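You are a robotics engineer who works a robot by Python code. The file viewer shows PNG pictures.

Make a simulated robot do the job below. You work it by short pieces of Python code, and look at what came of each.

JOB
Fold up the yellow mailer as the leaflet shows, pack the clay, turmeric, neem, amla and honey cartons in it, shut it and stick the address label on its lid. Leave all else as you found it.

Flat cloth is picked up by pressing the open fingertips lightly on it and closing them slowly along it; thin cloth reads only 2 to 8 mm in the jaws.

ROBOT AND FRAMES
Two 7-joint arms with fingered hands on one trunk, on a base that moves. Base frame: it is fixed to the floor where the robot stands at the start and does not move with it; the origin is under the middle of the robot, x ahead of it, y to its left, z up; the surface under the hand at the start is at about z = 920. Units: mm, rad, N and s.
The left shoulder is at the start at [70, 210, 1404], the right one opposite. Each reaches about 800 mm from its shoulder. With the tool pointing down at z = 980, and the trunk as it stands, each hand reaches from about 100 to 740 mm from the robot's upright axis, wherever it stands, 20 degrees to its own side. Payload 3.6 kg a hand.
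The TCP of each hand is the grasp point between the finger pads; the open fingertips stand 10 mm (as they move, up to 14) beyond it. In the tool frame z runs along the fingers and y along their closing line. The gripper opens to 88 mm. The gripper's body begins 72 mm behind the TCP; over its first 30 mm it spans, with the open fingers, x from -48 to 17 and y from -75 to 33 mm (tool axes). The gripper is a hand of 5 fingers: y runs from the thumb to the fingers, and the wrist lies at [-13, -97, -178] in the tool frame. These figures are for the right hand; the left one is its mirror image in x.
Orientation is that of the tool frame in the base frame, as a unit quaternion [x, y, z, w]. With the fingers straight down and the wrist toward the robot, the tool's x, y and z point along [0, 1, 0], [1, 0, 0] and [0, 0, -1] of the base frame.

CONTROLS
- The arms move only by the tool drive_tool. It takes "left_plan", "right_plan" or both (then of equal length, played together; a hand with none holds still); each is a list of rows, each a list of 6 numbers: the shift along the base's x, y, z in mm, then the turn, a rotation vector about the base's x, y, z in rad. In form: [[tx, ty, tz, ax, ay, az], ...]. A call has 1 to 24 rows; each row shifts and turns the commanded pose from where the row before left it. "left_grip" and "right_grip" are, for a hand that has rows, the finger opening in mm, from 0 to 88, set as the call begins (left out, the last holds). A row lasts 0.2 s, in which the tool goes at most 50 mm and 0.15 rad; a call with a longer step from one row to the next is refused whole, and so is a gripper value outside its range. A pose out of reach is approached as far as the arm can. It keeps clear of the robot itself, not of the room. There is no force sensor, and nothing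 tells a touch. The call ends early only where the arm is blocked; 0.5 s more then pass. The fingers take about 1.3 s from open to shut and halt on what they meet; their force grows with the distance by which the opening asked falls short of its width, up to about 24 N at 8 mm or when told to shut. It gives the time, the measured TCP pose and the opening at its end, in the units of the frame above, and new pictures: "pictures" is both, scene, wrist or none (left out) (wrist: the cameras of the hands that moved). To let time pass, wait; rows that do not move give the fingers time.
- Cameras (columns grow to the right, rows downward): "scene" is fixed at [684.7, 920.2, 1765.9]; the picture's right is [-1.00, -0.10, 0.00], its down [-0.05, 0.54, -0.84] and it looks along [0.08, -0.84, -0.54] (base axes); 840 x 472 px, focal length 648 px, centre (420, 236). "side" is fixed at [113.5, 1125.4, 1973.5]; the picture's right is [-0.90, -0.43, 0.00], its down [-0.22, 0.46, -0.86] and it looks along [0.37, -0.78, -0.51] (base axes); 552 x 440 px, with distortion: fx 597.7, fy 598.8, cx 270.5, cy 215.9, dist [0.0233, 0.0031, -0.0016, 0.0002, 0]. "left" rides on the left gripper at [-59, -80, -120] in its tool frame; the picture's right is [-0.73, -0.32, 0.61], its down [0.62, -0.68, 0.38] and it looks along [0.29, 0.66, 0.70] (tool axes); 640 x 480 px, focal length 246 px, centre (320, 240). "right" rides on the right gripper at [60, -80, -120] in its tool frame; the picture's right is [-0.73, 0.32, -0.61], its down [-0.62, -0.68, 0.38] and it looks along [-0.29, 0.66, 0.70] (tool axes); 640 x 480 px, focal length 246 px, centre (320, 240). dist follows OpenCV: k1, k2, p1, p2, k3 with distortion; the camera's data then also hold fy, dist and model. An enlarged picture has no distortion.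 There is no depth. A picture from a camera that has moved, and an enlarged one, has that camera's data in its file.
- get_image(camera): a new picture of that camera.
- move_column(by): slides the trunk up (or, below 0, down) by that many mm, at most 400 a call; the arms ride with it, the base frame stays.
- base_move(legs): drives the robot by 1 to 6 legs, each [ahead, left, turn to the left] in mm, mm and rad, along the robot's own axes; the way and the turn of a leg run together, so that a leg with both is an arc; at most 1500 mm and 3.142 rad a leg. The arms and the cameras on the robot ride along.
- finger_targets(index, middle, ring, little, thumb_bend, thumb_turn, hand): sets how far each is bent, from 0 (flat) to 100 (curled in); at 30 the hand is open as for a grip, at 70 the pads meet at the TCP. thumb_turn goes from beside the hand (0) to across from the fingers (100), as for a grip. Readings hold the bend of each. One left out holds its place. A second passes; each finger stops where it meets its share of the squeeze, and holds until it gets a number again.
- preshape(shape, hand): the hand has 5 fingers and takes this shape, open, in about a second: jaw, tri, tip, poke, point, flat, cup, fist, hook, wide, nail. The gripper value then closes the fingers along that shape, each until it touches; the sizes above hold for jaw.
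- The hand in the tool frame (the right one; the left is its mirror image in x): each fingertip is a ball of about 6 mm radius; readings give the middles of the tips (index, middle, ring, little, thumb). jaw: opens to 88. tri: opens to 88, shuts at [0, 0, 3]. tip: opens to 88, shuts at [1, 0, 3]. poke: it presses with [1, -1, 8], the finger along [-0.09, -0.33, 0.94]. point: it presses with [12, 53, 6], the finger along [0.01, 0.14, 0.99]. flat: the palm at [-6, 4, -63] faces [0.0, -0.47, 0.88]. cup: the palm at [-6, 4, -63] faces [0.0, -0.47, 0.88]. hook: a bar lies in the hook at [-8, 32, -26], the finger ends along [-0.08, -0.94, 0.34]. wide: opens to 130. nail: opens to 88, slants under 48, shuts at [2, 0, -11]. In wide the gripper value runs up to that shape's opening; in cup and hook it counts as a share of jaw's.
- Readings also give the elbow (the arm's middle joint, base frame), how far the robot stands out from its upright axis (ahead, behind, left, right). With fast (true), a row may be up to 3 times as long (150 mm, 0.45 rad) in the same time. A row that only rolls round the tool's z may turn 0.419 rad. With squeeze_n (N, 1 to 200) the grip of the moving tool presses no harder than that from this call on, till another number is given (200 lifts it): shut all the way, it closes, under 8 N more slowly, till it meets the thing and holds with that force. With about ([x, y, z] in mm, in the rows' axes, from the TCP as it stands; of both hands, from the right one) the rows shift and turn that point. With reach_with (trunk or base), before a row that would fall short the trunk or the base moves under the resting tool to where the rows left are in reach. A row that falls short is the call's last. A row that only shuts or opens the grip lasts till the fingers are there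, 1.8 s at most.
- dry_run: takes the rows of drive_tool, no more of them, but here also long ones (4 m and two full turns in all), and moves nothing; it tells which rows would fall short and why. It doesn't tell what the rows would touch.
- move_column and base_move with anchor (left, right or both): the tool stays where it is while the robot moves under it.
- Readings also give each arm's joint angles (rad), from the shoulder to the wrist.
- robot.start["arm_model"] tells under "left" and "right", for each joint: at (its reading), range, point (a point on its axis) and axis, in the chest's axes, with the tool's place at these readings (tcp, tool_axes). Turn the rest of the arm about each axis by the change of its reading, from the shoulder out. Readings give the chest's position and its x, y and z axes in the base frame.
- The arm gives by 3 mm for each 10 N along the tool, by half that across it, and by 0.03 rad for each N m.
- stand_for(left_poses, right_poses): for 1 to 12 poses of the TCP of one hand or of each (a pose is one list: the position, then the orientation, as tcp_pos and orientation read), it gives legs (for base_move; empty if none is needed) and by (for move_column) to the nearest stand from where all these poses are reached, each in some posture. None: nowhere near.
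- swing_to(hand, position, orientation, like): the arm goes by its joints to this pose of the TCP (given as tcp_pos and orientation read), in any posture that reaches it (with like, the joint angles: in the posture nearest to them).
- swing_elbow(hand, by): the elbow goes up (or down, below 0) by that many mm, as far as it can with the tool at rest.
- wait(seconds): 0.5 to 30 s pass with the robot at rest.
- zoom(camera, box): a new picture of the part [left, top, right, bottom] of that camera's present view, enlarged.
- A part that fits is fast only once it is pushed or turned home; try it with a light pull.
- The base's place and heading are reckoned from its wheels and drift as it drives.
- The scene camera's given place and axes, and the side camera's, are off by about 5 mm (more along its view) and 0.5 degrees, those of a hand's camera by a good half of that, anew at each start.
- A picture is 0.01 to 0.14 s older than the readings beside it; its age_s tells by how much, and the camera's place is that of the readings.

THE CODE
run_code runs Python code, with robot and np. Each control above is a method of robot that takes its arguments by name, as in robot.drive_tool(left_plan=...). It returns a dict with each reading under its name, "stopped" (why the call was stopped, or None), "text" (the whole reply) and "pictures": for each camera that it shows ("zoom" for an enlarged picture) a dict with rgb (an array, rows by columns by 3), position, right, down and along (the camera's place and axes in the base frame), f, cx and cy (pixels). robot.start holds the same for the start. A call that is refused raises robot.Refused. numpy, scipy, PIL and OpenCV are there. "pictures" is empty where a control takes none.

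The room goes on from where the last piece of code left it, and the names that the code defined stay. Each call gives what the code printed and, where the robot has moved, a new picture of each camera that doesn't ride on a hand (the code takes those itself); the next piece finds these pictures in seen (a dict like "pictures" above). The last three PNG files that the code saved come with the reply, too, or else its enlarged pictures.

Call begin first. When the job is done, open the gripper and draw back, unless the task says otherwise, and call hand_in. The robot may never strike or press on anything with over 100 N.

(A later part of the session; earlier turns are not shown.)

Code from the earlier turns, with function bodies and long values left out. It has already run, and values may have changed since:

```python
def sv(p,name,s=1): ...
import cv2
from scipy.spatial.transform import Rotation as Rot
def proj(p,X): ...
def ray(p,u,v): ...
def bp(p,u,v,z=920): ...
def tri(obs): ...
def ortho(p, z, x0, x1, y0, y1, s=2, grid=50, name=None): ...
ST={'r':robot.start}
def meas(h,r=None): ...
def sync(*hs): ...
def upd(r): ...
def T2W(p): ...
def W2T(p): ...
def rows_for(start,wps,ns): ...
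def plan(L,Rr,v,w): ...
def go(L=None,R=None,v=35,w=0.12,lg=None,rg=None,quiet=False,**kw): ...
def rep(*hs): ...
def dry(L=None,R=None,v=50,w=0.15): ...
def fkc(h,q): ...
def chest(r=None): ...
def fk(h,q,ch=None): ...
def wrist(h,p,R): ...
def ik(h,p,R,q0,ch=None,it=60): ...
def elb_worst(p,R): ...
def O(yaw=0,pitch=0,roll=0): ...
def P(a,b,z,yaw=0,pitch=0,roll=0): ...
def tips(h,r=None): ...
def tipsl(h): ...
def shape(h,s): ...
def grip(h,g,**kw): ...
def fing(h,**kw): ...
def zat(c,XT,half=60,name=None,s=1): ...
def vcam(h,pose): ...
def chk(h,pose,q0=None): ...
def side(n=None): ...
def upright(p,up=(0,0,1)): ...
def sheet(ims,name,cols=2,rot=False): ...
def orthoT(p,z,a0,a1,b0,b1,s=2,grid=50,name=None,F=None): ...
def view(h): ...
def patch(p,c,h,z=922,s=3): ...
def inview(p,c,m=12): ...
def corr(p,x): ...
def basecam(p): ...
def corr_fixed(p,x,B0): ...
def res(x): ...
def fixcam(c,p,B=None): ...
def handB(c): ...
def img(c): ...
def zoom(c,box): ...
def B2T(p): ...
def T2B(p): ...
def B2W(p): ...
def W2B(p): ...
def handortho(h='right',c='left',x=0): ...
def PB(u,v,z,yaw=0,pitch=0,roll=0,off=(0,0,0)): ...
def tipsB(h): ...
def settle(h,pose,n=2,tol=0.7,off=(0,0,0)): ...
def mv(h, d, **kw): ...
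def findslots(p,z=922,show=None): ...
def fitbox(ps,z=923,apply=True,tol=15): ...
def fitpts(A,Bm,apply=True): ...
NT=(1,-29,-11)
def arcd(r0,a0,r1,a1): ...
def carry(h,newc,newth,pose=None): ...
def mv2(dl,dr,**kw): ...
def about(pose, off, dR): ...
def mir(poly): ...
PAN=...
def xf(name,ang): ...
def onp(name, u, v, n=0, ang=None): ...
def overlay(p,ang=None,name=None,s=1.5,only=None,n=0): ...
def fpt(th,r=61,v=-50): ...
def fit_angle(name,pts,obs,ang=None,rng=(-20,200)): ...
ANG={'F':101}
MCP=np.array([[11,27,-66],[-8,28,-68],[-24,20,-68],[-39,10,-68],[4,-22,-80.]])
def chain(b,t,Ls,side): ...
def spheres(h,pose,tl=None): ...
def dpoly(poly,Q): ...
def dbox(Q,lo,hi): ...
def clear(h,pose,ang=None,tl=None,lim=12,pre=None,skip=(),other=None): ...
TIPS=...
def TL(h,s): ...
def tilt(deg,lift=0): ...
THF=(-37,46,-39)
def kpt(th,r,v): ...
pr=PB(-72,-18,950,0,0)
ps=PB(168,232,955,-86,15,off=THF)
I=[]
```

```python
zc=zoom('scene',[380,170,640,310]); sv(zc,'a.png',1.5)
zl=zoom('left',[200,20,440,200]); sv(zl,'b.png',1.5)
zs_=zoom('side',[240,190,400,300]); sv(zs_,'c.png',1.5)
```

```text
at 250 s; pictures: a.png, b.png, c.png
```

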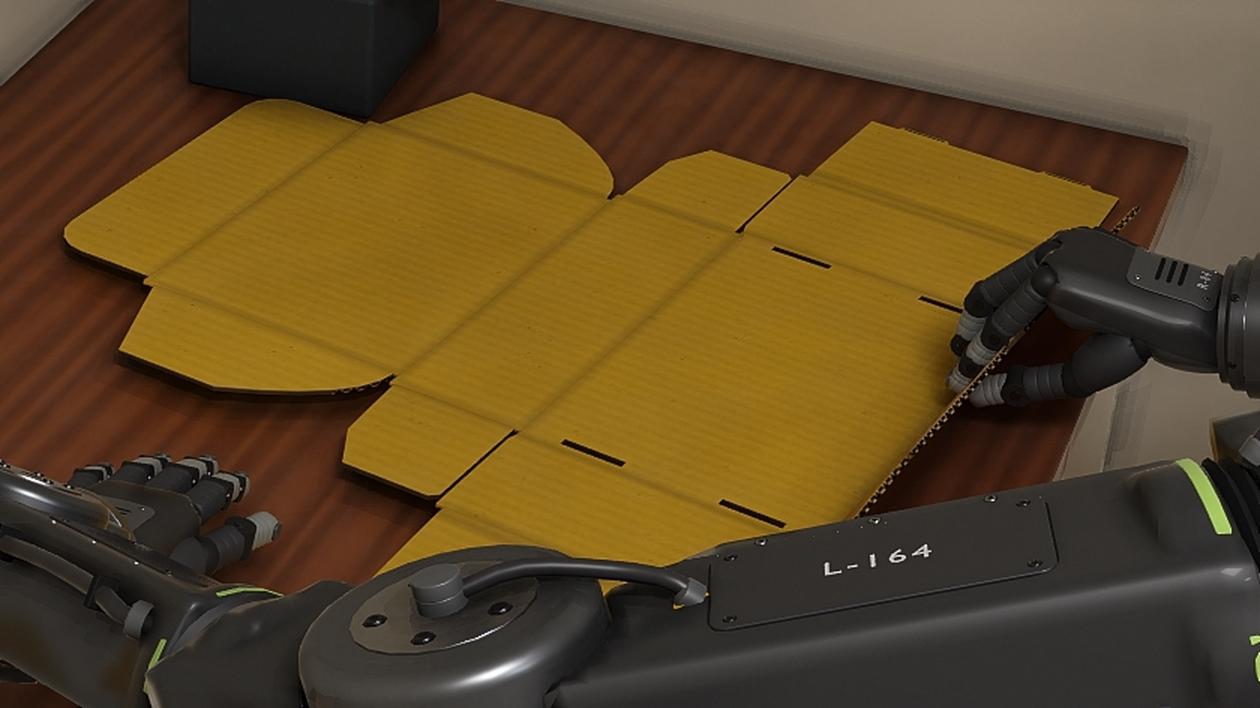

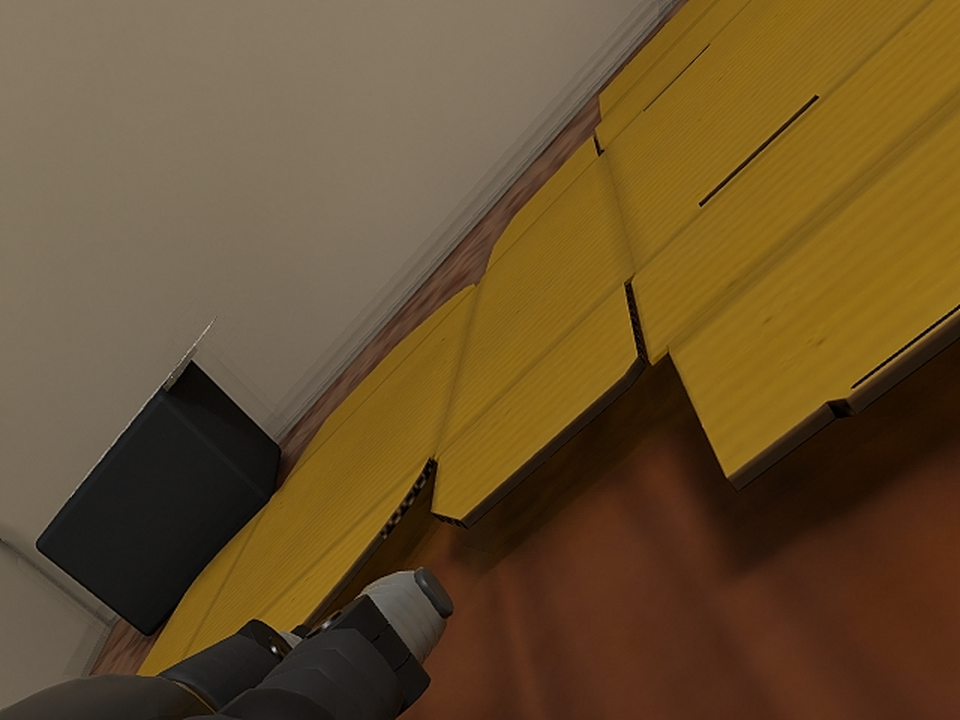

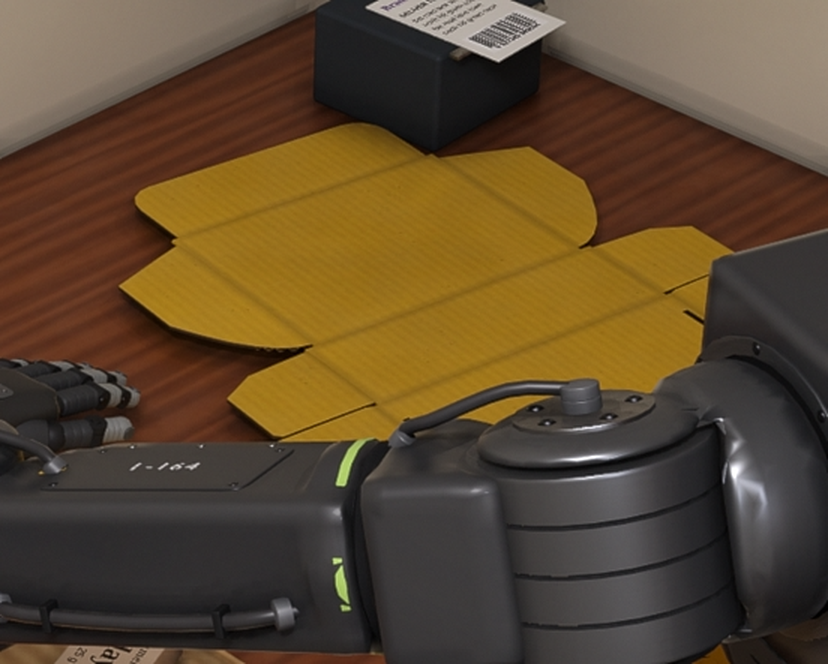

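```python
def T2(p1,a,p2,b,s=1.5):
    X,e=tri([(p1,a[0]/s,a[1]/s),(p2,b[0]/s,b[1]/s)]); return W2B(X).round(1),e
for nm,a,b in (('ear130,187',(343,461),(467,517)),('slot56,112',(563,441),(700,205)),('slot24,112',(623,463),(817,97)),('56,-112',(773,249),(644,111)),('24,-112',(830,266),(709,45))):
    print(nm,T2(zc,a,zl,b))
for nm,a,b in (('wingL',(119,349),(119,288)),('wingR',(472,93),(529,147)),('lidL',(146,282),(173,241)),('lidR',(368,122),(432,153)),('ear',(343,461),(228,399))): print(nm,T2(zc,a,zs_,b))
```

```text
ear130,187 (array([167.8, 142. , 934.6]), [0.9, 0.9])
slot56,112 (array([ 82.6,  82.9, 933.1]), [0.3, 0.3])
slot24,112 (array([ 51.6,  88.7, 933.2]), [0.6, 0.6])
56,-112 (array([  42.9, -135.2,  925.4]), [0.2, 0.2])
24,-112 (array([  11.9, -131.2,  925.2]), [0.0, 0.0])
wingL (array([305. ,  93.4, 929.5]), [0.1, 0.1])
wingR (array([ 245.3, -242.6,  916.4]), [0.6, 0.6])
lidL (array([320.7,  28.9, 927.7]), [1.0, 1.0])
lidR (array([ 287.2, -189.7,  915.8]), [1.3, 1.3])
ear (array([170.5, 136.9, 931.5]), [0.3, 0.3])
at 250 s; pictures: none, as the robot has not moved
```

```python
mv('left',[0,25,5],quiet=True)
go(R=PB(-85,-18,957,11,42),w=0.04)
z1=zoom('scene',[380,150,640,300])
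go(R=PB(-92,-18,962,11,54),w=0.04)
zc=zoom('scene',[380,150,640,300]); sheet([z1,zc],'a.png',1)
zl=zoom('left',[200,0,440,180]); sv(zl,'b.png',1.5)
sv(img('right'),'c.png')
```

```text
R t253 T [ 514.8 -151.   956.7] err [-0.9 -0.6 -0.3] rot [-0.2  0.1  0.2] g 0.2 elbT [  99. -363. 1107.] q [ 0.24  1.14 -0.97  2.24 -0.79 -0.45  1.68]
R t254 T [ 507.3 -151.7  961. ] err [-1.5 -1.1 -1. ] rot [ 0.1 -0.2  0.1] g 0.2 elbT [  74. -341. 1086.] q [ 0.03  1.08 -0.83  2.16 -1.51 -0.48  2.25]
at 255 s; pictures: scene, side, a.png, b.png, c.png
```

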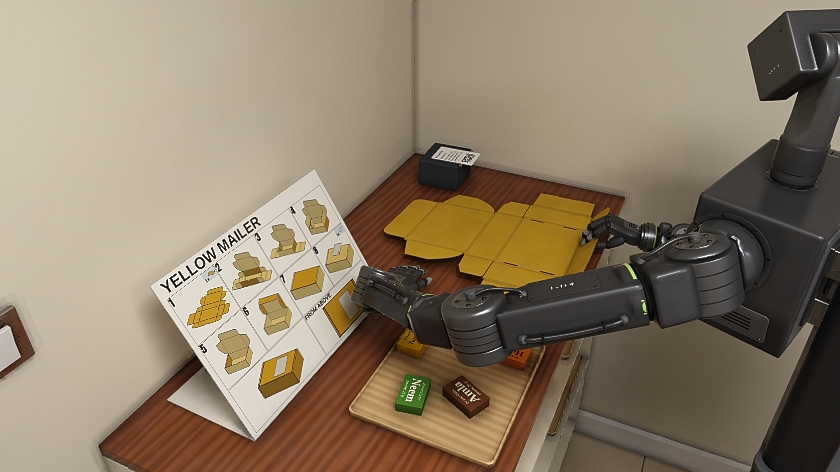

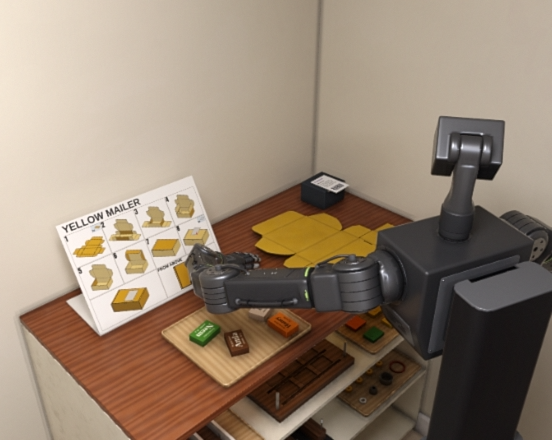

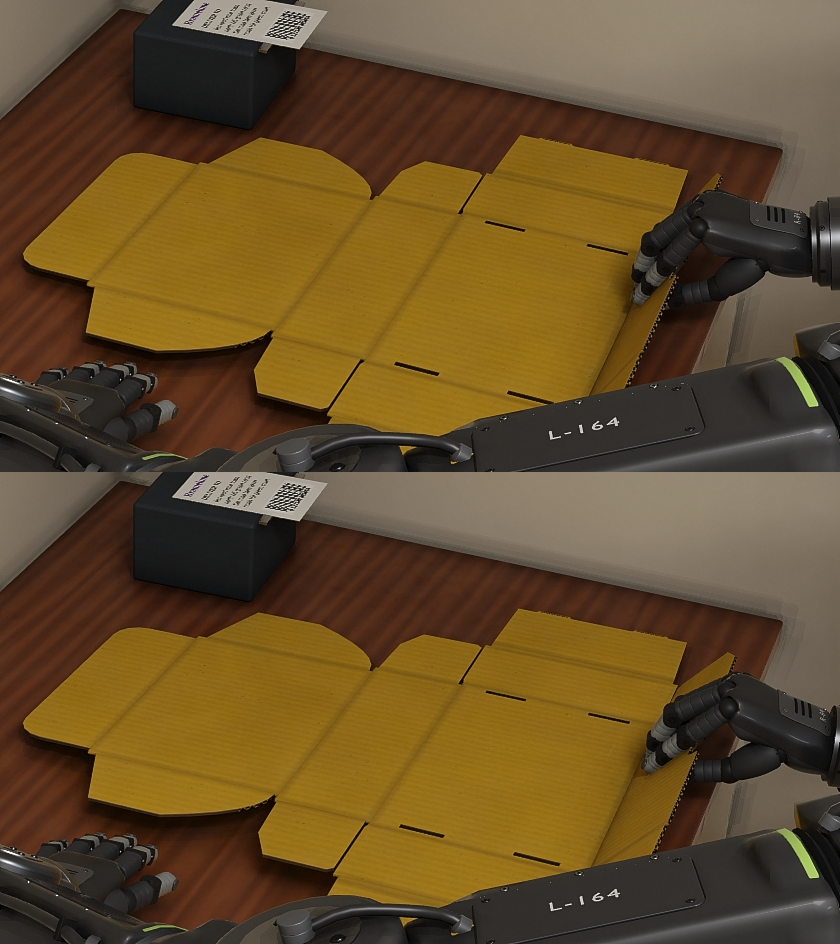

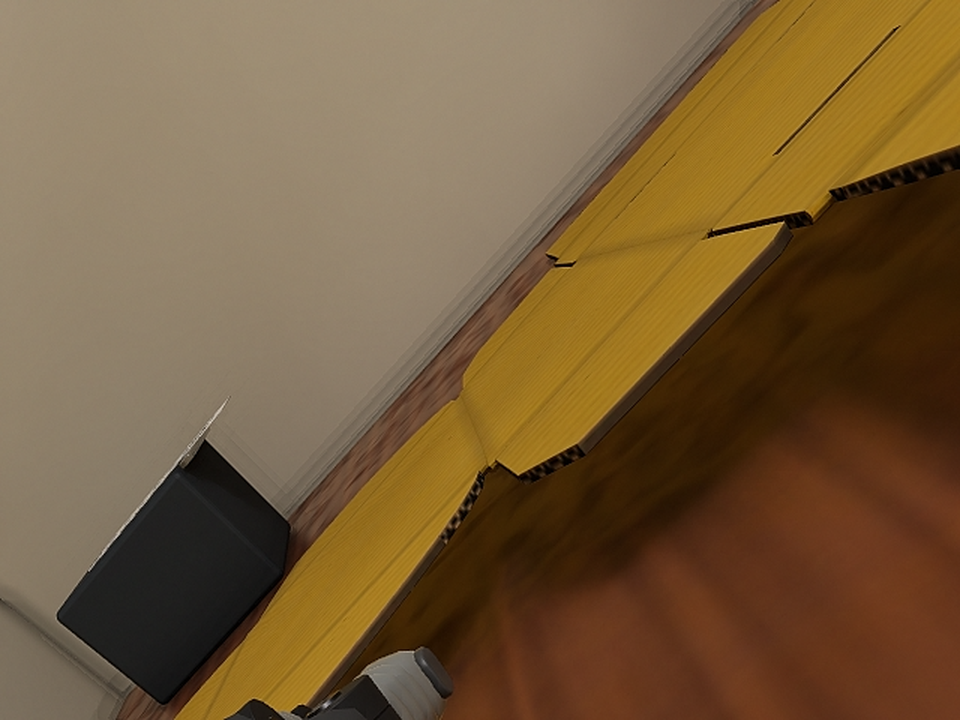

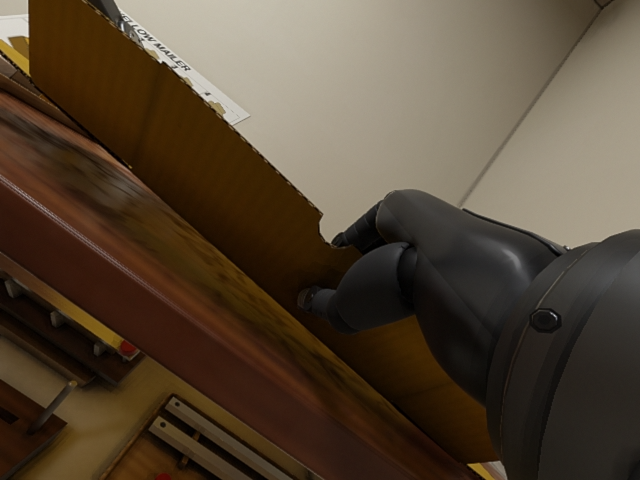

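```python
def T3(p1,a,s1,p2,b,s2):
    X,e=tri([(p1,a[0]/s1,a[1]/s1),(p2,b[0]/s2,b[1]/s2)]); return W2B(X).round(1),e
for nm,a,b in (('ear130,187',(261,385),(580,446)),('slot56,112',(400,354),(777,153)),('slot24,112',(444,363),(898,27)),('ear84,187',(330,398),(787,226))):
    print(nm,T3(zc,a,1,zl,b,1.5))
print(tipsB('left'),tipsB('right'))
```

```text
ear130,187 (array([130.2, 190.7, 952.1]), [1.0, 1.0])
slot56,112 (array([ 57.3, 111.8, 948. ]), [0.7, 0.7])
slot24,112 (array([ 25.7, 110.7, 948.5]), [0.1, 0.1])
ear84,187 (array([ 81.9, 187. , 953.4]), [0.5, 0.5])
[[198.46 220.89 952.28]
 [217.89 213.7  951.49]
 [236.12 222.86 951.57]
 [252.48 244.36 956.38]
 [172.74 255.8  962.17]] [[-89.23 -12.56 960.67]
 [-88.12 -27.02 960.52]
 [-88.8  -42.75 960.33]
 [-94.61 -56.43 966.7 ]
 [-95.58 -20.32 953.53]]
at 255 s; pictures: none, as the robot has not moved
```

```python
go(R=PB(-86,-18,1005,9,44),w=0.04,v=10)
ps=PB(160,240,942,-86,15,off=THF); print(clear('left',ps,lim=25)); go(L=ps); print(tipsB('left'))
zc=zoom('scene',[380,150,640,300]); zl=zoom('left',[180,20,460,230]); sheet([zc,zl],'a.png',1)
```

```text
R t256 T [ 515.9 -151.2 1004. ] err [ 1.2 -0.8 -1. ] rot [-0.2 -0.1  0.2] g 0.2 elbT [  94. -368. 1129.] q [ 0.28  1.2  -0.94  2.36 -0.66 -0.54  1.6 ]
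wL:midT=23 table:midT=7 tray:thumb0=15
L t257 T [792.1 150.2 891. ] err [ 2.5  0.5 -1.4] rot [-0.1  0.1  0.5] g 80.5 elbT [ 551.  420. 1148.] q [ 1.12  0.8  -1.5   1.05  2.42 -0.79 -1.46]
[[192.34 204.2  932.28]
 [211.77 197.01 931.49]
 [230.   206.17 931.57]
 [246.36 227.68 936.38]
 [166.62 239.11 942.17]]
at 257 s; pictures: scene, side, a.png
```

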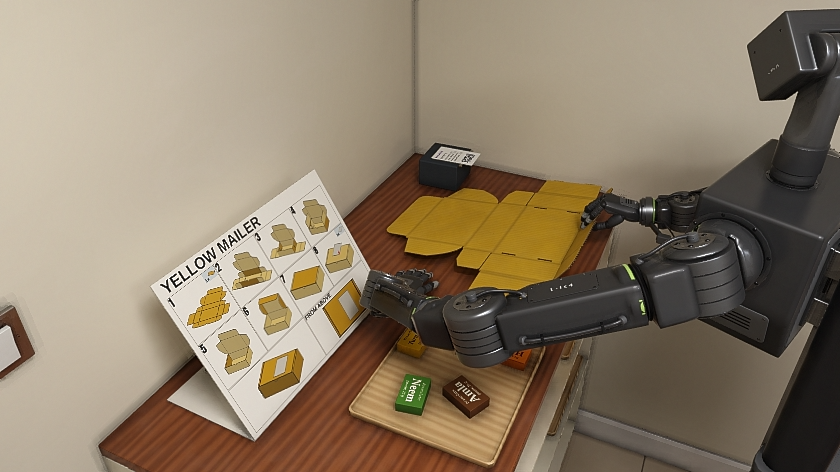

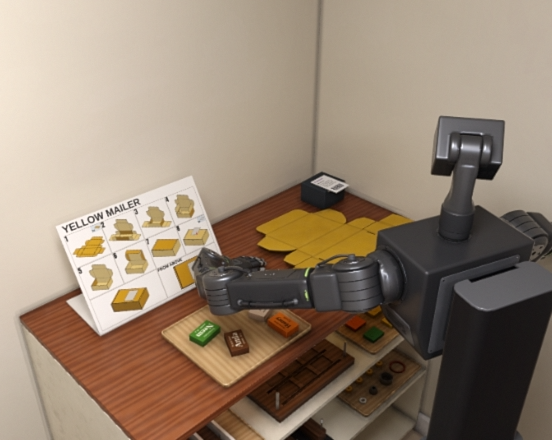

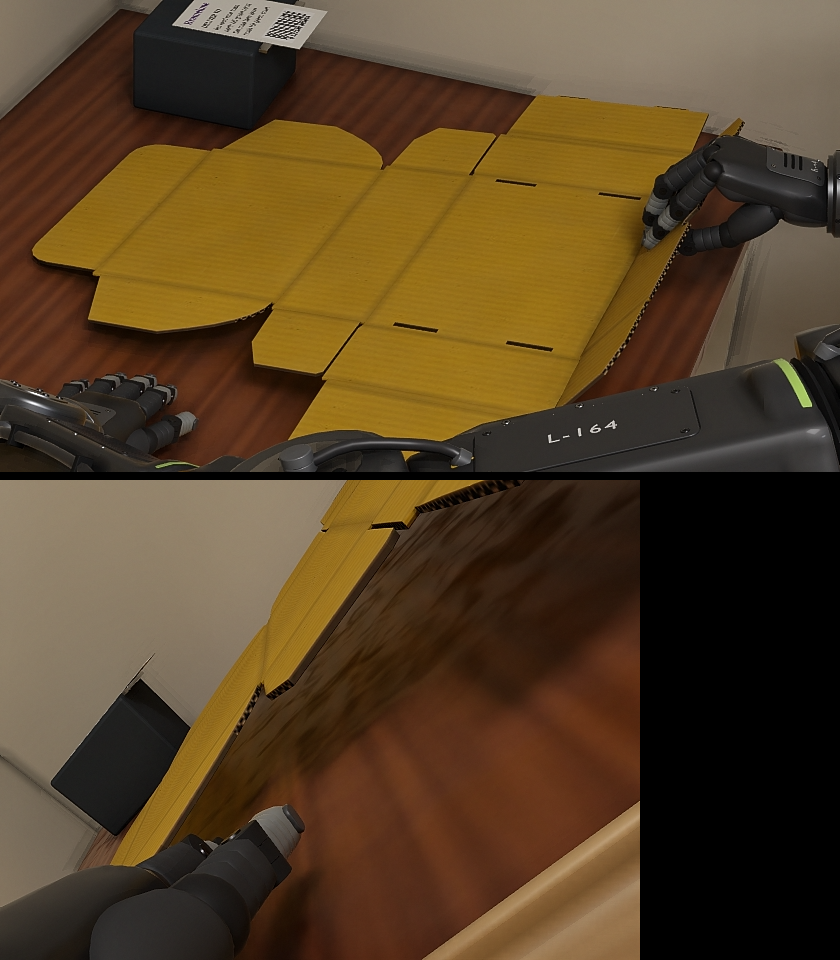

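```python
ps=PB(155,185,940,-86,17,off=THF); go(L=ps,v=15)
ps=PB(150,135,941,-86,19,off=THF); print(clear('left',ps,lim=15,skip=PAN.keys())); go(L=ps,v=10); print(tipsB('left'))
z1=zoom('scene',[380,150,640,300])
go(R=PB(-82,-18,975,6,35),v=8,w=0.04)
go(R=PB(-78,-18,953,3,25),v=8,w=0.04)
zc=zoom('scene',[380,150,640,300]); sheet([z1,zc],'a.png',1); sv(img('left'),'b.png',1.5)
```

```text
L t258 T [786.   92.1 889.6] err [ 0.2 -0.8  0.3] rot [-0.3  0.1  0.3] g 80.5 elbT [ 559.  392. 1143.] q [ 1.13  0.7  -1.52  1.03  2.43 -0.72 -1.42]
table:ringT=9 tray:wr6=15
L t260 T [781.  41. 891.] err [-0.9 -0.   1.9] rot [-0.1  0.1  0.3] g 80.5 elbT [ 564.  361. 1137.] q [ 1.13  0.59 -1.51  0.99  2.42 -0.67 -1.4 ]
[[178.71  98.29 937.22]
 [198.11  91.   937.02]
 [215.95 100.5  936.61]
 [232.79 121.82 939.93]
 [153.06 133.89 944.54]]
R t262 T [ 518.  -151.3  974.7] err [-0.7 -0.9 -0.3] rot [-0.2 -0.   0.1] g 0.2 elbT [ 117. -371. 1121.] q [ 0.42  1.16 -1.07  2.34 -0.35 -0.65  1.36]
R t264 T [ 522.2 -151.3  952.7] err [-0.6 -1.1 -0.3] rot [-0.2  0.1  0.3] g 0.2 elbT [ 142. -367. 1118.] q [ 0.55  1.09 -1.15  2.32 -0.06 -0.81  1.18]
at 264 s; pictures: scene, side, a.png, b.png
```

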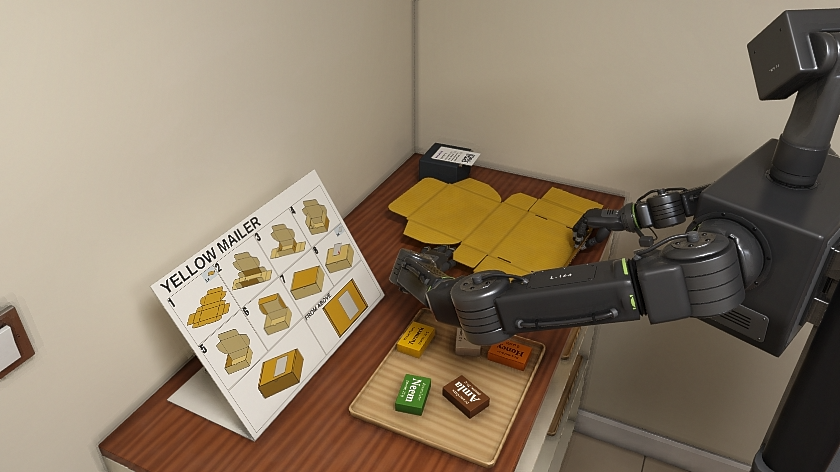

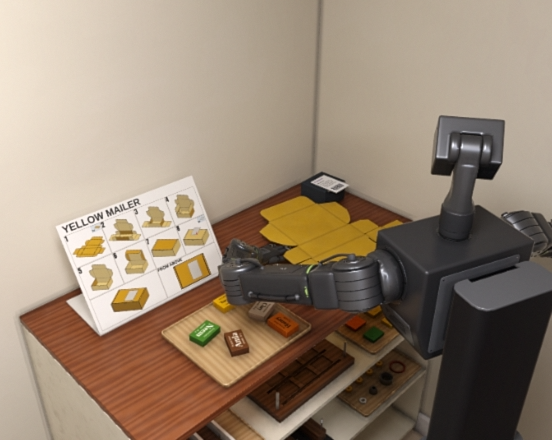

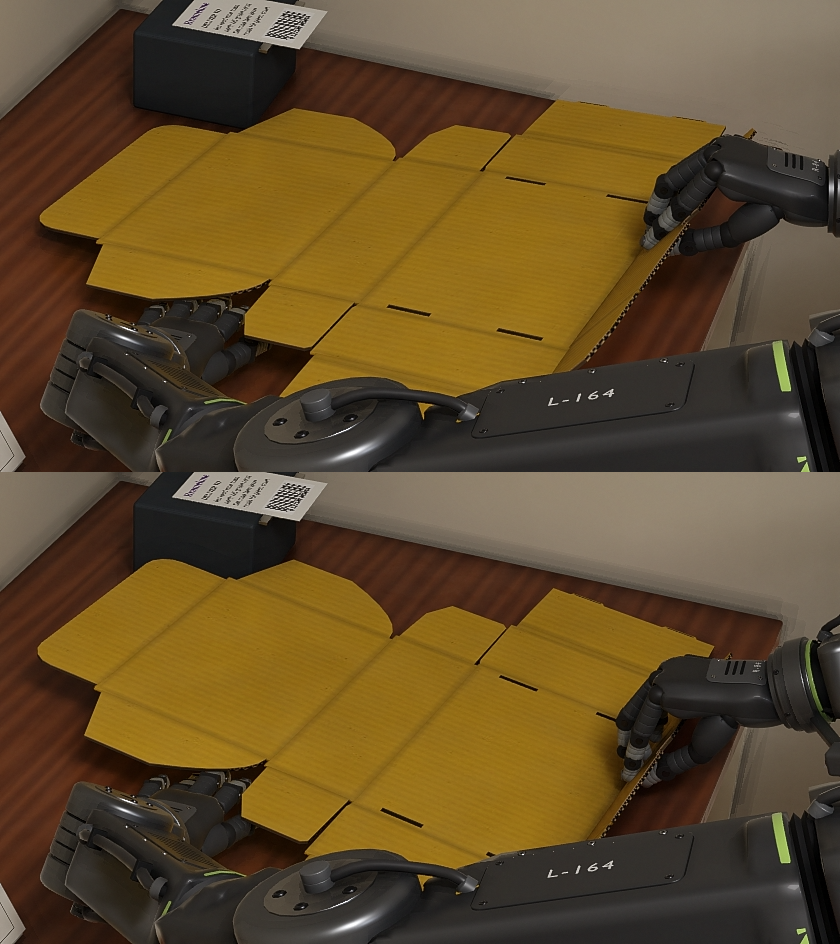

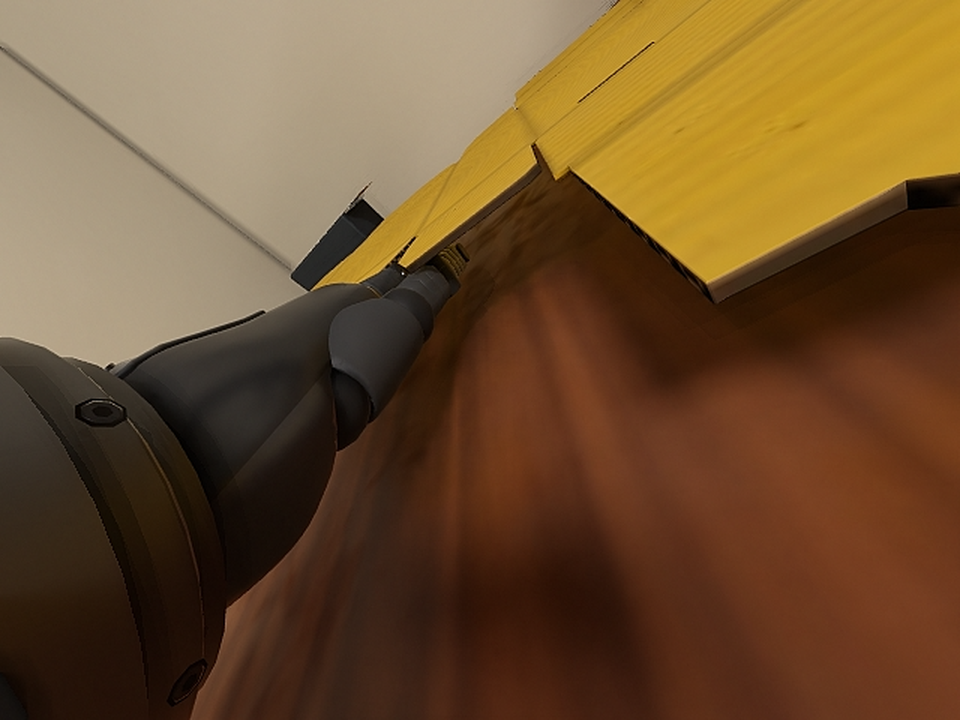

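```python
grip('right',50,squeeze_n=200)
go(R=PB(-78,-18,965,0,8),v=10,w=0.08); go(R=PB(-78,-25,1025,0,8),v=20)
grip('right',88)
z1=zoom('scene',[380,150,640,300]); pR=img('right'); sheet([z1,pR],'a.png',1)
for yaw in (45,60,75):
  for pit in (0,-8):
    ps=PB(-25,-105,931,yaw,pit); print(yaw,pit,clear('right',ps,ang={'F':95,'K':128},tl=TL('right','jaw'),lim=15,skip=('table',)),'|',chk('right',ps))
dry(R=[PB(-25,-105,1020,60,0),PB(-25,-105,931,60,0)])
```

```text
R t267 T [ 523.  -149.8  964.6] err [ 0.2  0.5 -0.4] rot [ 0.2 -0.2  0.3] g 49.3 elbT [ 186. -368. 1125.] q [ 0.79  1.01 -1.17  2.31  0.47 -1.11  0.97]
R t269 T [ 522.5 -157.2 1024.4] err [-0.4  0.1 -0.6] rot [ 0.1 -0.3  0.3] g 49.3 elbT [ 195. -376. 1153.] q [ 0.91  1.05 -1.09  2.38  0.67 -1.21  0.92]
45 0 base:midT=-1 F:thumb0=11 K:lit1=4 lid:ring0=-1 eFR:thumb2=7 eKR:lit1=5 SR:thumbT=0 wR:flange=-14 | e0.2 q[ 1.04  0.94 -1.27  1.58  1.66 -0.91 -0.69] elb[ 235. -366. 1155.] wr[ 519. -315. 1109.]
45 -8 base:midT=-7 F:thumb1=14 K:lit0=2 lid:ring0=-4 tuck:wr6=1 eFR:thumbT=7 eKR:lit0=5 SR:thumbT=7 wR:wr7=-24 | e0.2 q[ 1.08  0.88 -1.27  1.57  1.53 -1.04 -0.57] elb[ 253. -360. 1155.] wr[ 537. -296. 1121.]
60 0 base:midT=-1 K:lit1=4 lid:lit0=-4 eKR:lit0=12 SR:thumbT=0 wR:wr7=-23 | e0.0 q[ 1.07  0.87 -1.26  1.45  1.81 -1.07 -1.04] elb[ 254. -358. 1152.] wr[ 542. -327. 1109.]
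60 -8 base:midT=-7 K:lit0=2 lid:palm=-10 tuck:wr6=12 eKR:lit0=12 SR:thumbT=7 wR:wr7=-24 | e0.0 q[ 1.11  0.83 -1.28  1.47  1.66 -1.14 -0.9 ] elb[ 268. -354. 1156.] wr[ 554. -305. 1121.]
75 0 base:midT=-1 K:lit1=7 lid:palm=-9 SR:thumbT=0 wR:wr7=-20 | e0.0 q[ 1.1   0.79 -1.26  1.31  1.89 -1.25 -1.33] elb[ 277. -347. 1151.] wr[ 566. -333. 1109.]
75 -8 base:midT=-7 K:lit0=5 lid:palm=-12 SR:thumbT=7 wR:palm=-17 | e0.0 q[ 1.13  0.77 -1.29  1.37  1.75 -1.27 -1.2 ] elb[ 284. -345. 1156.] wr[ 573. -308. 1121.]
every row is in reach
right fingertips at the last pose, as now bent (base frame): [[495.0, -385.0, 927.0], [505.0, -395.0, 927.0], [515.0, -404.0, 930.0], [522.0, -415.0, 946.0], [424.0, -453.0, 929.0]]
at 270 s; pictures: scene, side, a.png
```

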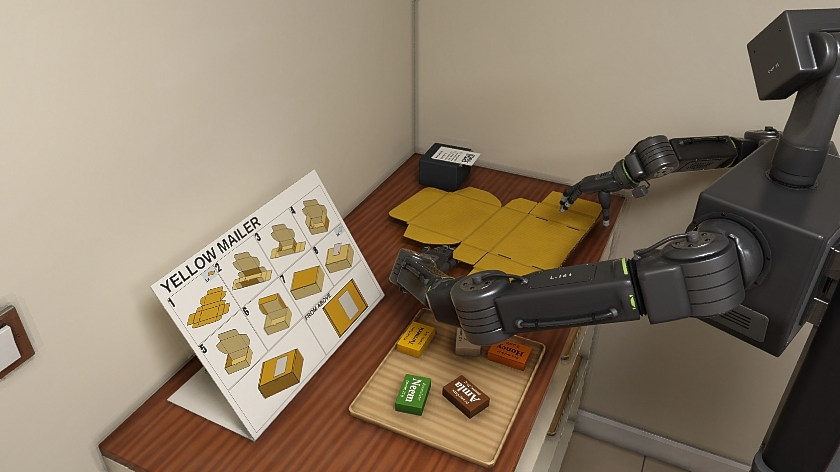

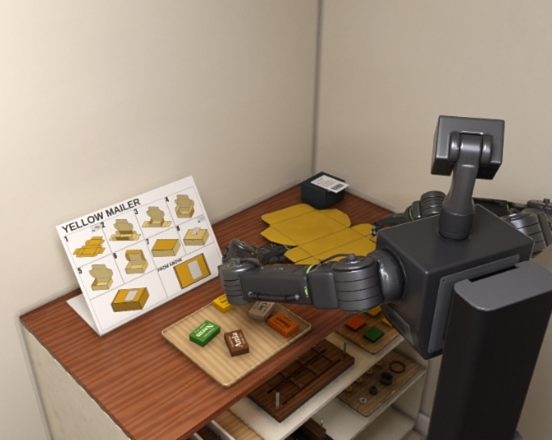

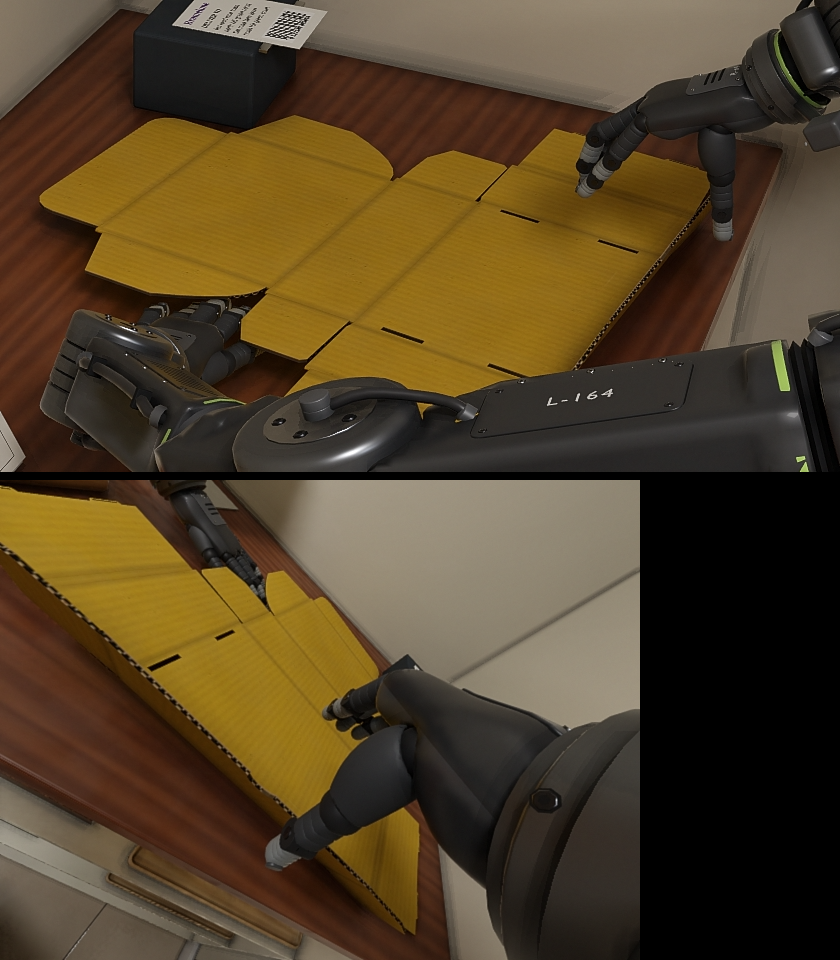

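```python
ps=PB(-84,-15,931,0,-3); print(clear('right',ps,ang={'F':75,'K':130},lim=25)); print(clear('right',ps,ang={'F':88,'K':130},lim=25))
go(R=PB(-84,-15,1000,0,-3)); go(R=PB(-84,-15,950,0,-3),v=10); go(R=PB(-84,-15,930,0,-3),v=5); print(tipsB('right'))
pR=img('right'); zc=zoom('scene',[380,150,640,300]); fitbox([pR,zc],tol=25)
ANG={'F':80,'K':15}
overlay(pR,name='a.png'); overlay(zc,name='b.png')
```

```text
base:midT=-3 F:thumb0=3 tuck:wr6=8 table:midT=-0
base:midT=-3 F:palm=0 tuck:wr6=8 table:midT=-0
R t271 T [ 515.  -147.5 1000.3] err [-1.7 -0.1  0.3] rot [0.1 0.1 0.2] g 87.0 elbT [ 226. -369. 1157.] q [ 1.02  0.97 -1.2   2.29  0.82 -1.32  0.9 ]
R t273 T [ 517.9 -149.1  949.4] err [ 1.3 -1.7 -0.6] rot [0.1 0.1 0.2] g 87.0 elbT [ 221. -366. 1147.] q [ 0.99  0.96 -1.34  2.22  0.69 -1.19  0.94]
R t274 T [ 517.9 -149.7  935.4] err [ 1.3 -2.3  5.4] rot [-0.1 -1.2  0.3] g 86.5 elbT [ 219. -367. 1138.] q [ 0.95  0.96 -1.35  2.2   0.62 -1.15  0.96]
[[ -34.89  -12.42  931.69]
 [ -32.95  -25.71  931.07]
 [ -33.    -39.91  933.6 ]
 [ -34.62  -53.38  950.19]
 [-133.6   -17.48  935.28]]
too few []
at 275 s; pictures: scene, side, a.png, b.png
```

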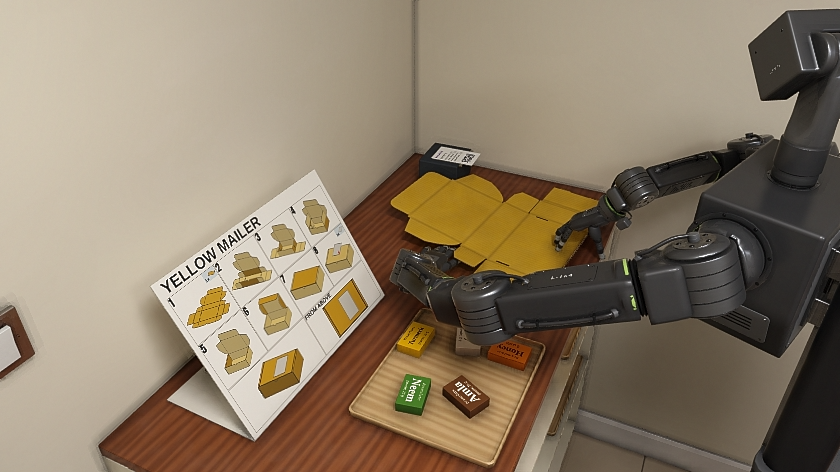

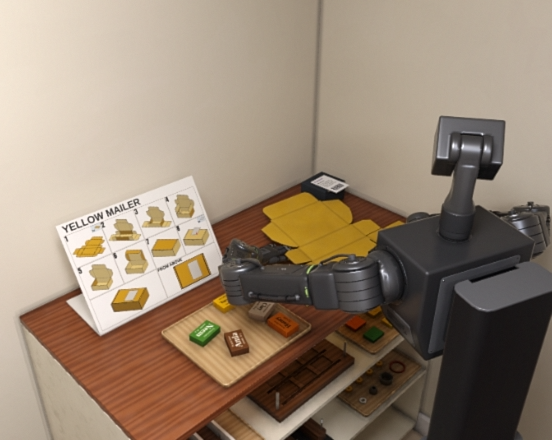

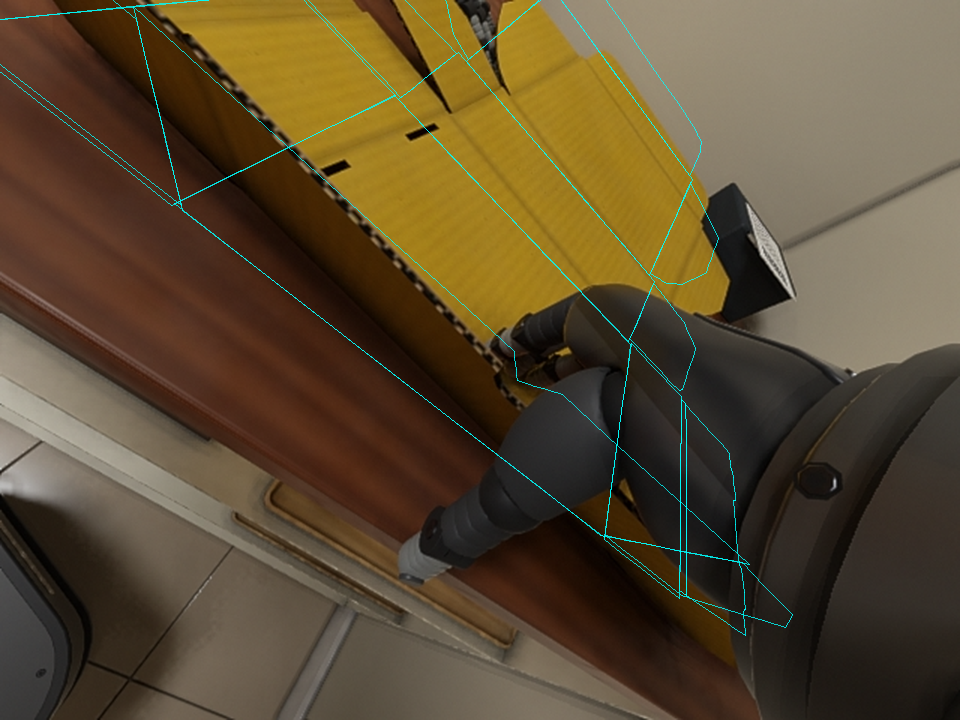

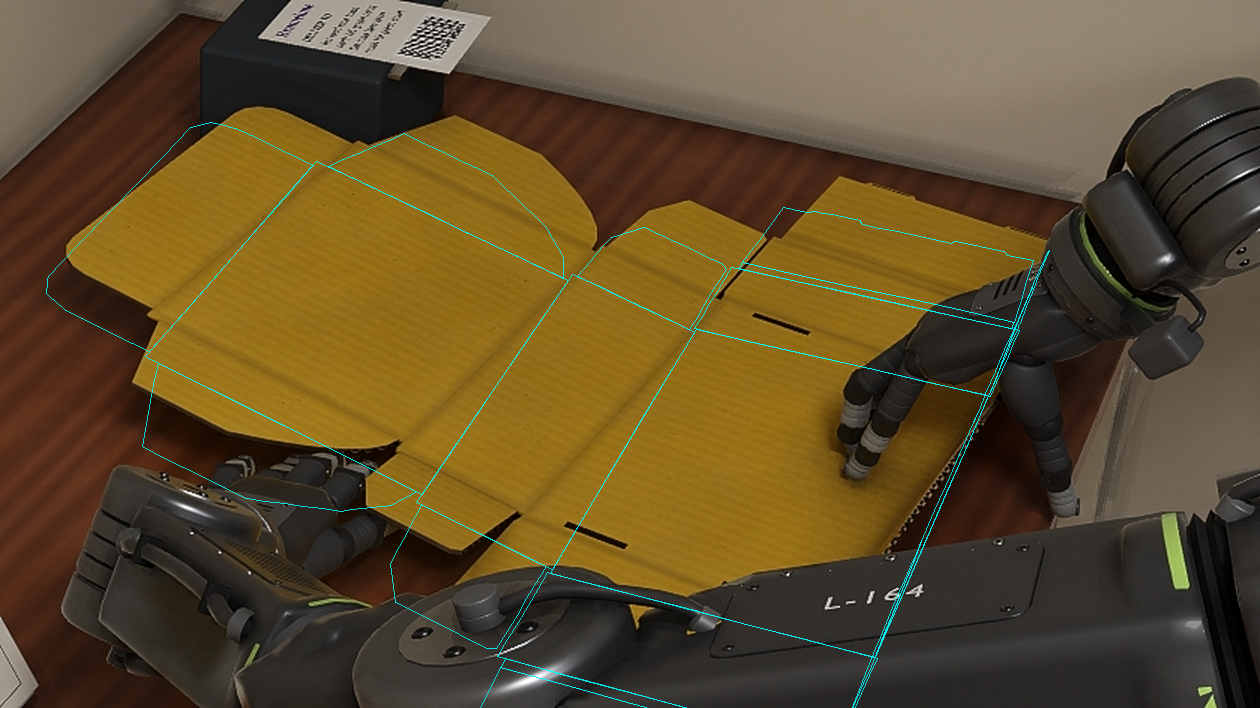

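```python
for nm,a,b in (('56,112',(567,524),(437,127)),('24,112',(627,547),(408,137)),('77,117',(517,514),(450,111)),('148,108',(400,442),(508,93)),('298,108',(148,316),(587,55))):
    print(nm,T3(zc,a,1.5,pR,b,1.5))
for uv in ((753,315),(809,333),(719,297)): print(W2B(bp(zc,uv[0]/1.5,uv[1]/1.5,924)),W2B(bp(zc,uv[0]/1.5,uv[1]/1.5,934)))
print(tipsB('left'))
```

```text
56,112 (array([ 79.1,  88.3, 928.1]), [1.2, 1.2])
24,112 (array([ 48. ,  92.9, 927.6]), [0.8, 0.8])
77,117 (array([103.2,  91.4, 929.1]), [1.0, 1.0])
148,108 (array([169.7,  74.9, 940.6]), [1.8, 1.8])
298,108 (array([315.7,  51.8, 964.4]), [0.3, 0.3])
[  53.12 -140.95  924.  ] [  49.57 -124.71  934.  ]
[  21.46 -135.66  924.  ] [  18.29 -119.48  934.  ]
[  74.68 -151.24  924.  ] [  70.88 -134.87  934.  ]
[[177.72  98.69 934.82]
 [197.77  92.03 929.23]
 [215.21 101.49 930.63]
 [231.81 122.23 937.53]
 [151.29 134.07 941.67]]
at 275 s; pictures: none, as the robot has not moved
```

```python
fitpts([(56,112),(24,112),(56,-112),(24,-112)],[(79.1,88.3),(48,92.9),(52,-137),(20.5,-132)])
mv('right',[0,0,2],quiet=True)
print(tipsB('left'))
ps=PB(135,105,952,-83,17,8,off=THF); print(clear('left',ps,ang={'F':80,'K':20},lim=15),chk('left',ps)); dry(L=ps)
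go(L=[PB(130,140,944,-81,18,4,off=THF),ps],v=6); print(tipsB('left'))
pR=img('right'); zc=zoom('scene',[380,150,640,300]); ANG={'F':80,'K':18}
overlay(pR,name='a.png'); overlay(zc,name='b.png')
```

```text
n 4 shift [ 10.2 -17.1] turn -6.95 res 1.9
{'c': array([ 610.88, -147.69]), 'th': np.float64(-5.863121233127111)}
[[152.58 134.78 934.94]
 [173.87 128.19 934.87]
 [189.25 141.64 931.37]
 [203.47 164.59 937.81]
 [121.98 166.89 941.13]]
K:thumbT=1 lid:mid1=-8 eKL:thumb2=2 wL:lit1=-8 e0.0 q[ 1.21  0.4  -1.56  0.85  2.34 -0.61 -1.38] elb[ 573.  303. 1145.] wr[ 782.  122. 1048.]
every row is in reach
left fingertips at the last pose, as now bent (base frame): [[706.0, -356.0, 949.0], [722.0, -371.0, 950.0], [742.0, -367.0, 950.0], [765.0, -353.0, 959.0], [691.0, -312.0, 953.0]]
L t279 T [796.3 -20.7 906.4] err [-1.   1.3 -0.1] rot [-0.3  0.3  0.3] g 0.0 elbT [ 572.  308. 1147.] q [ 1.2   0.42 -1.57  0.88  2.36 -0.59 -1.38]
[[167.82  74.43 945.31]
 [188.62  66.58 953.03]
 [204.39  79.72 948.97]
 [218.38 101.2  959.39]
 [137.56 105.25 953.39]]
at 279 s; pictures: scene, side, a.png, b.png
```

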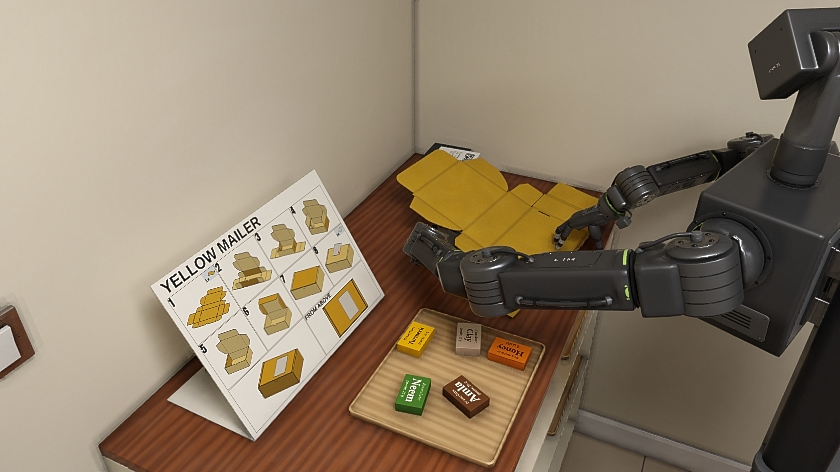

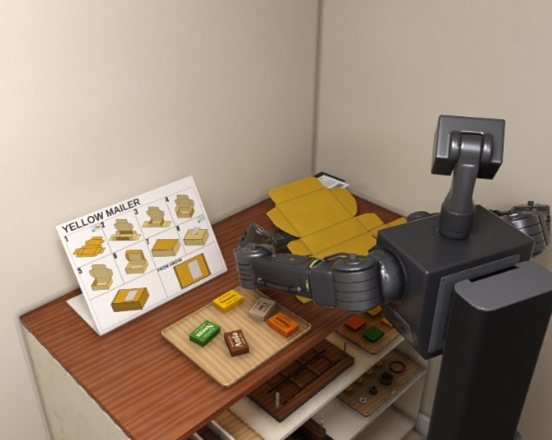

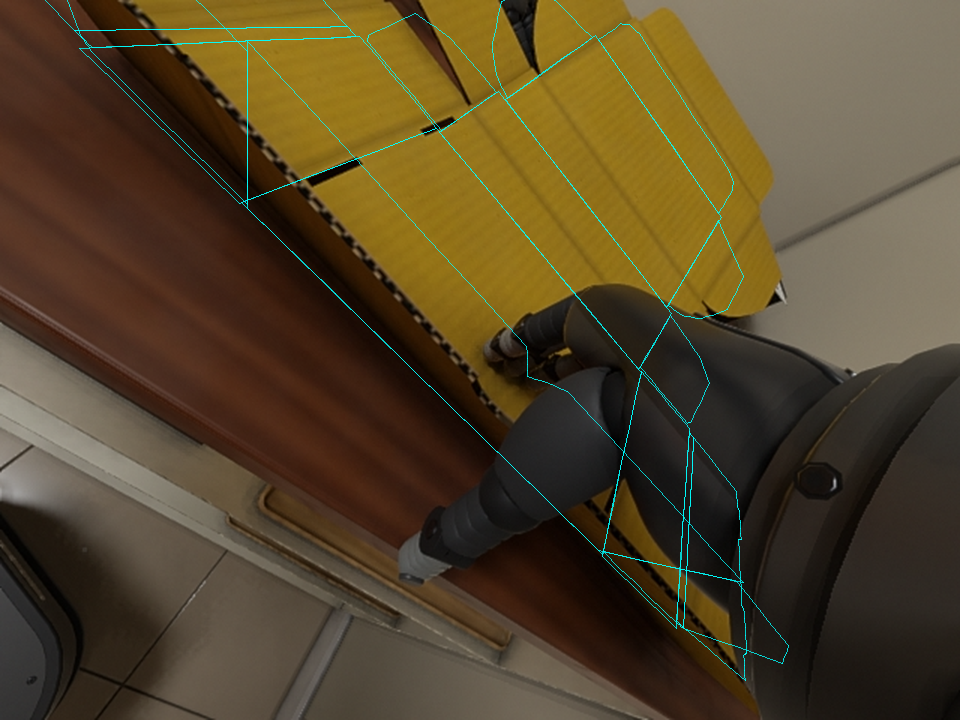

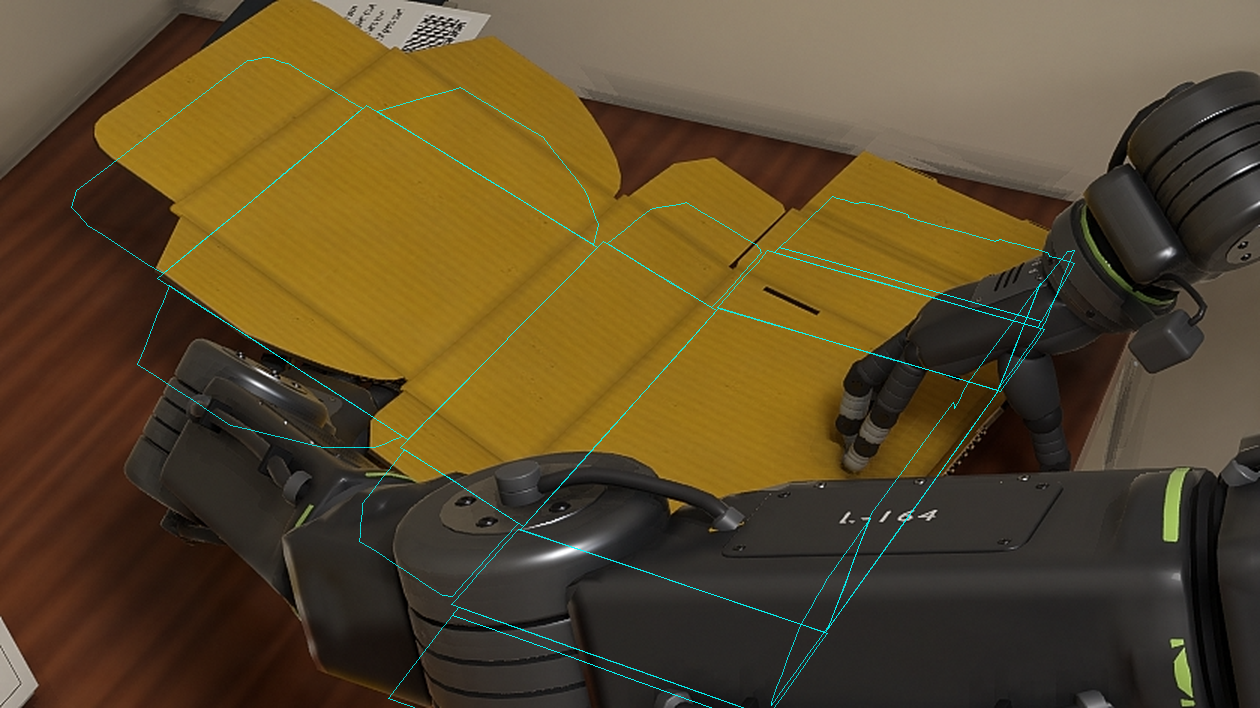

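```python
def T4(p1,a,s1,p2,b,s2):
    X,e=tri([(p1,a[0]/s1,a[1]/s1),(p2,b[0]/s2,b[1]/s2)]); return W2B(X).round(1),W2T(X).round(0),e
for nm,a,b in (('wingR',(493,37),(781,282)),('lidR',(393,47),(760,205)),('148,108',(404,380),(539,74)),('298,108',(172,209),(646,20))):
    print(nm,T4(zc,a,1.5,pR,b,1.5))
sv(zoom('side',[240,160,400,290]),'a.png',1.6); sv(zoom('right',[440,130,560,230]),'b.png',1.4)
```

```text
wingR (array([ 252. , -188.4, 1005.9]), array([ 842., -361., 1006.]), [0.5, 0.5])
lidR (array([ 277.1, -115.4, 1023.3]), array([ 875., -291., 1023.]), [1.4, 1.4])
148,108 (array([151.7, 101. , 970.9]), array([772., -63., 971.]), [0.6, 0.6])
298,108 (array([ 291.9,   85.8, 1021.5]), array([ 910.,  -92., 1022.]), [3.8, 3.8])
at 279 s; pictures: a.png, b.png
```

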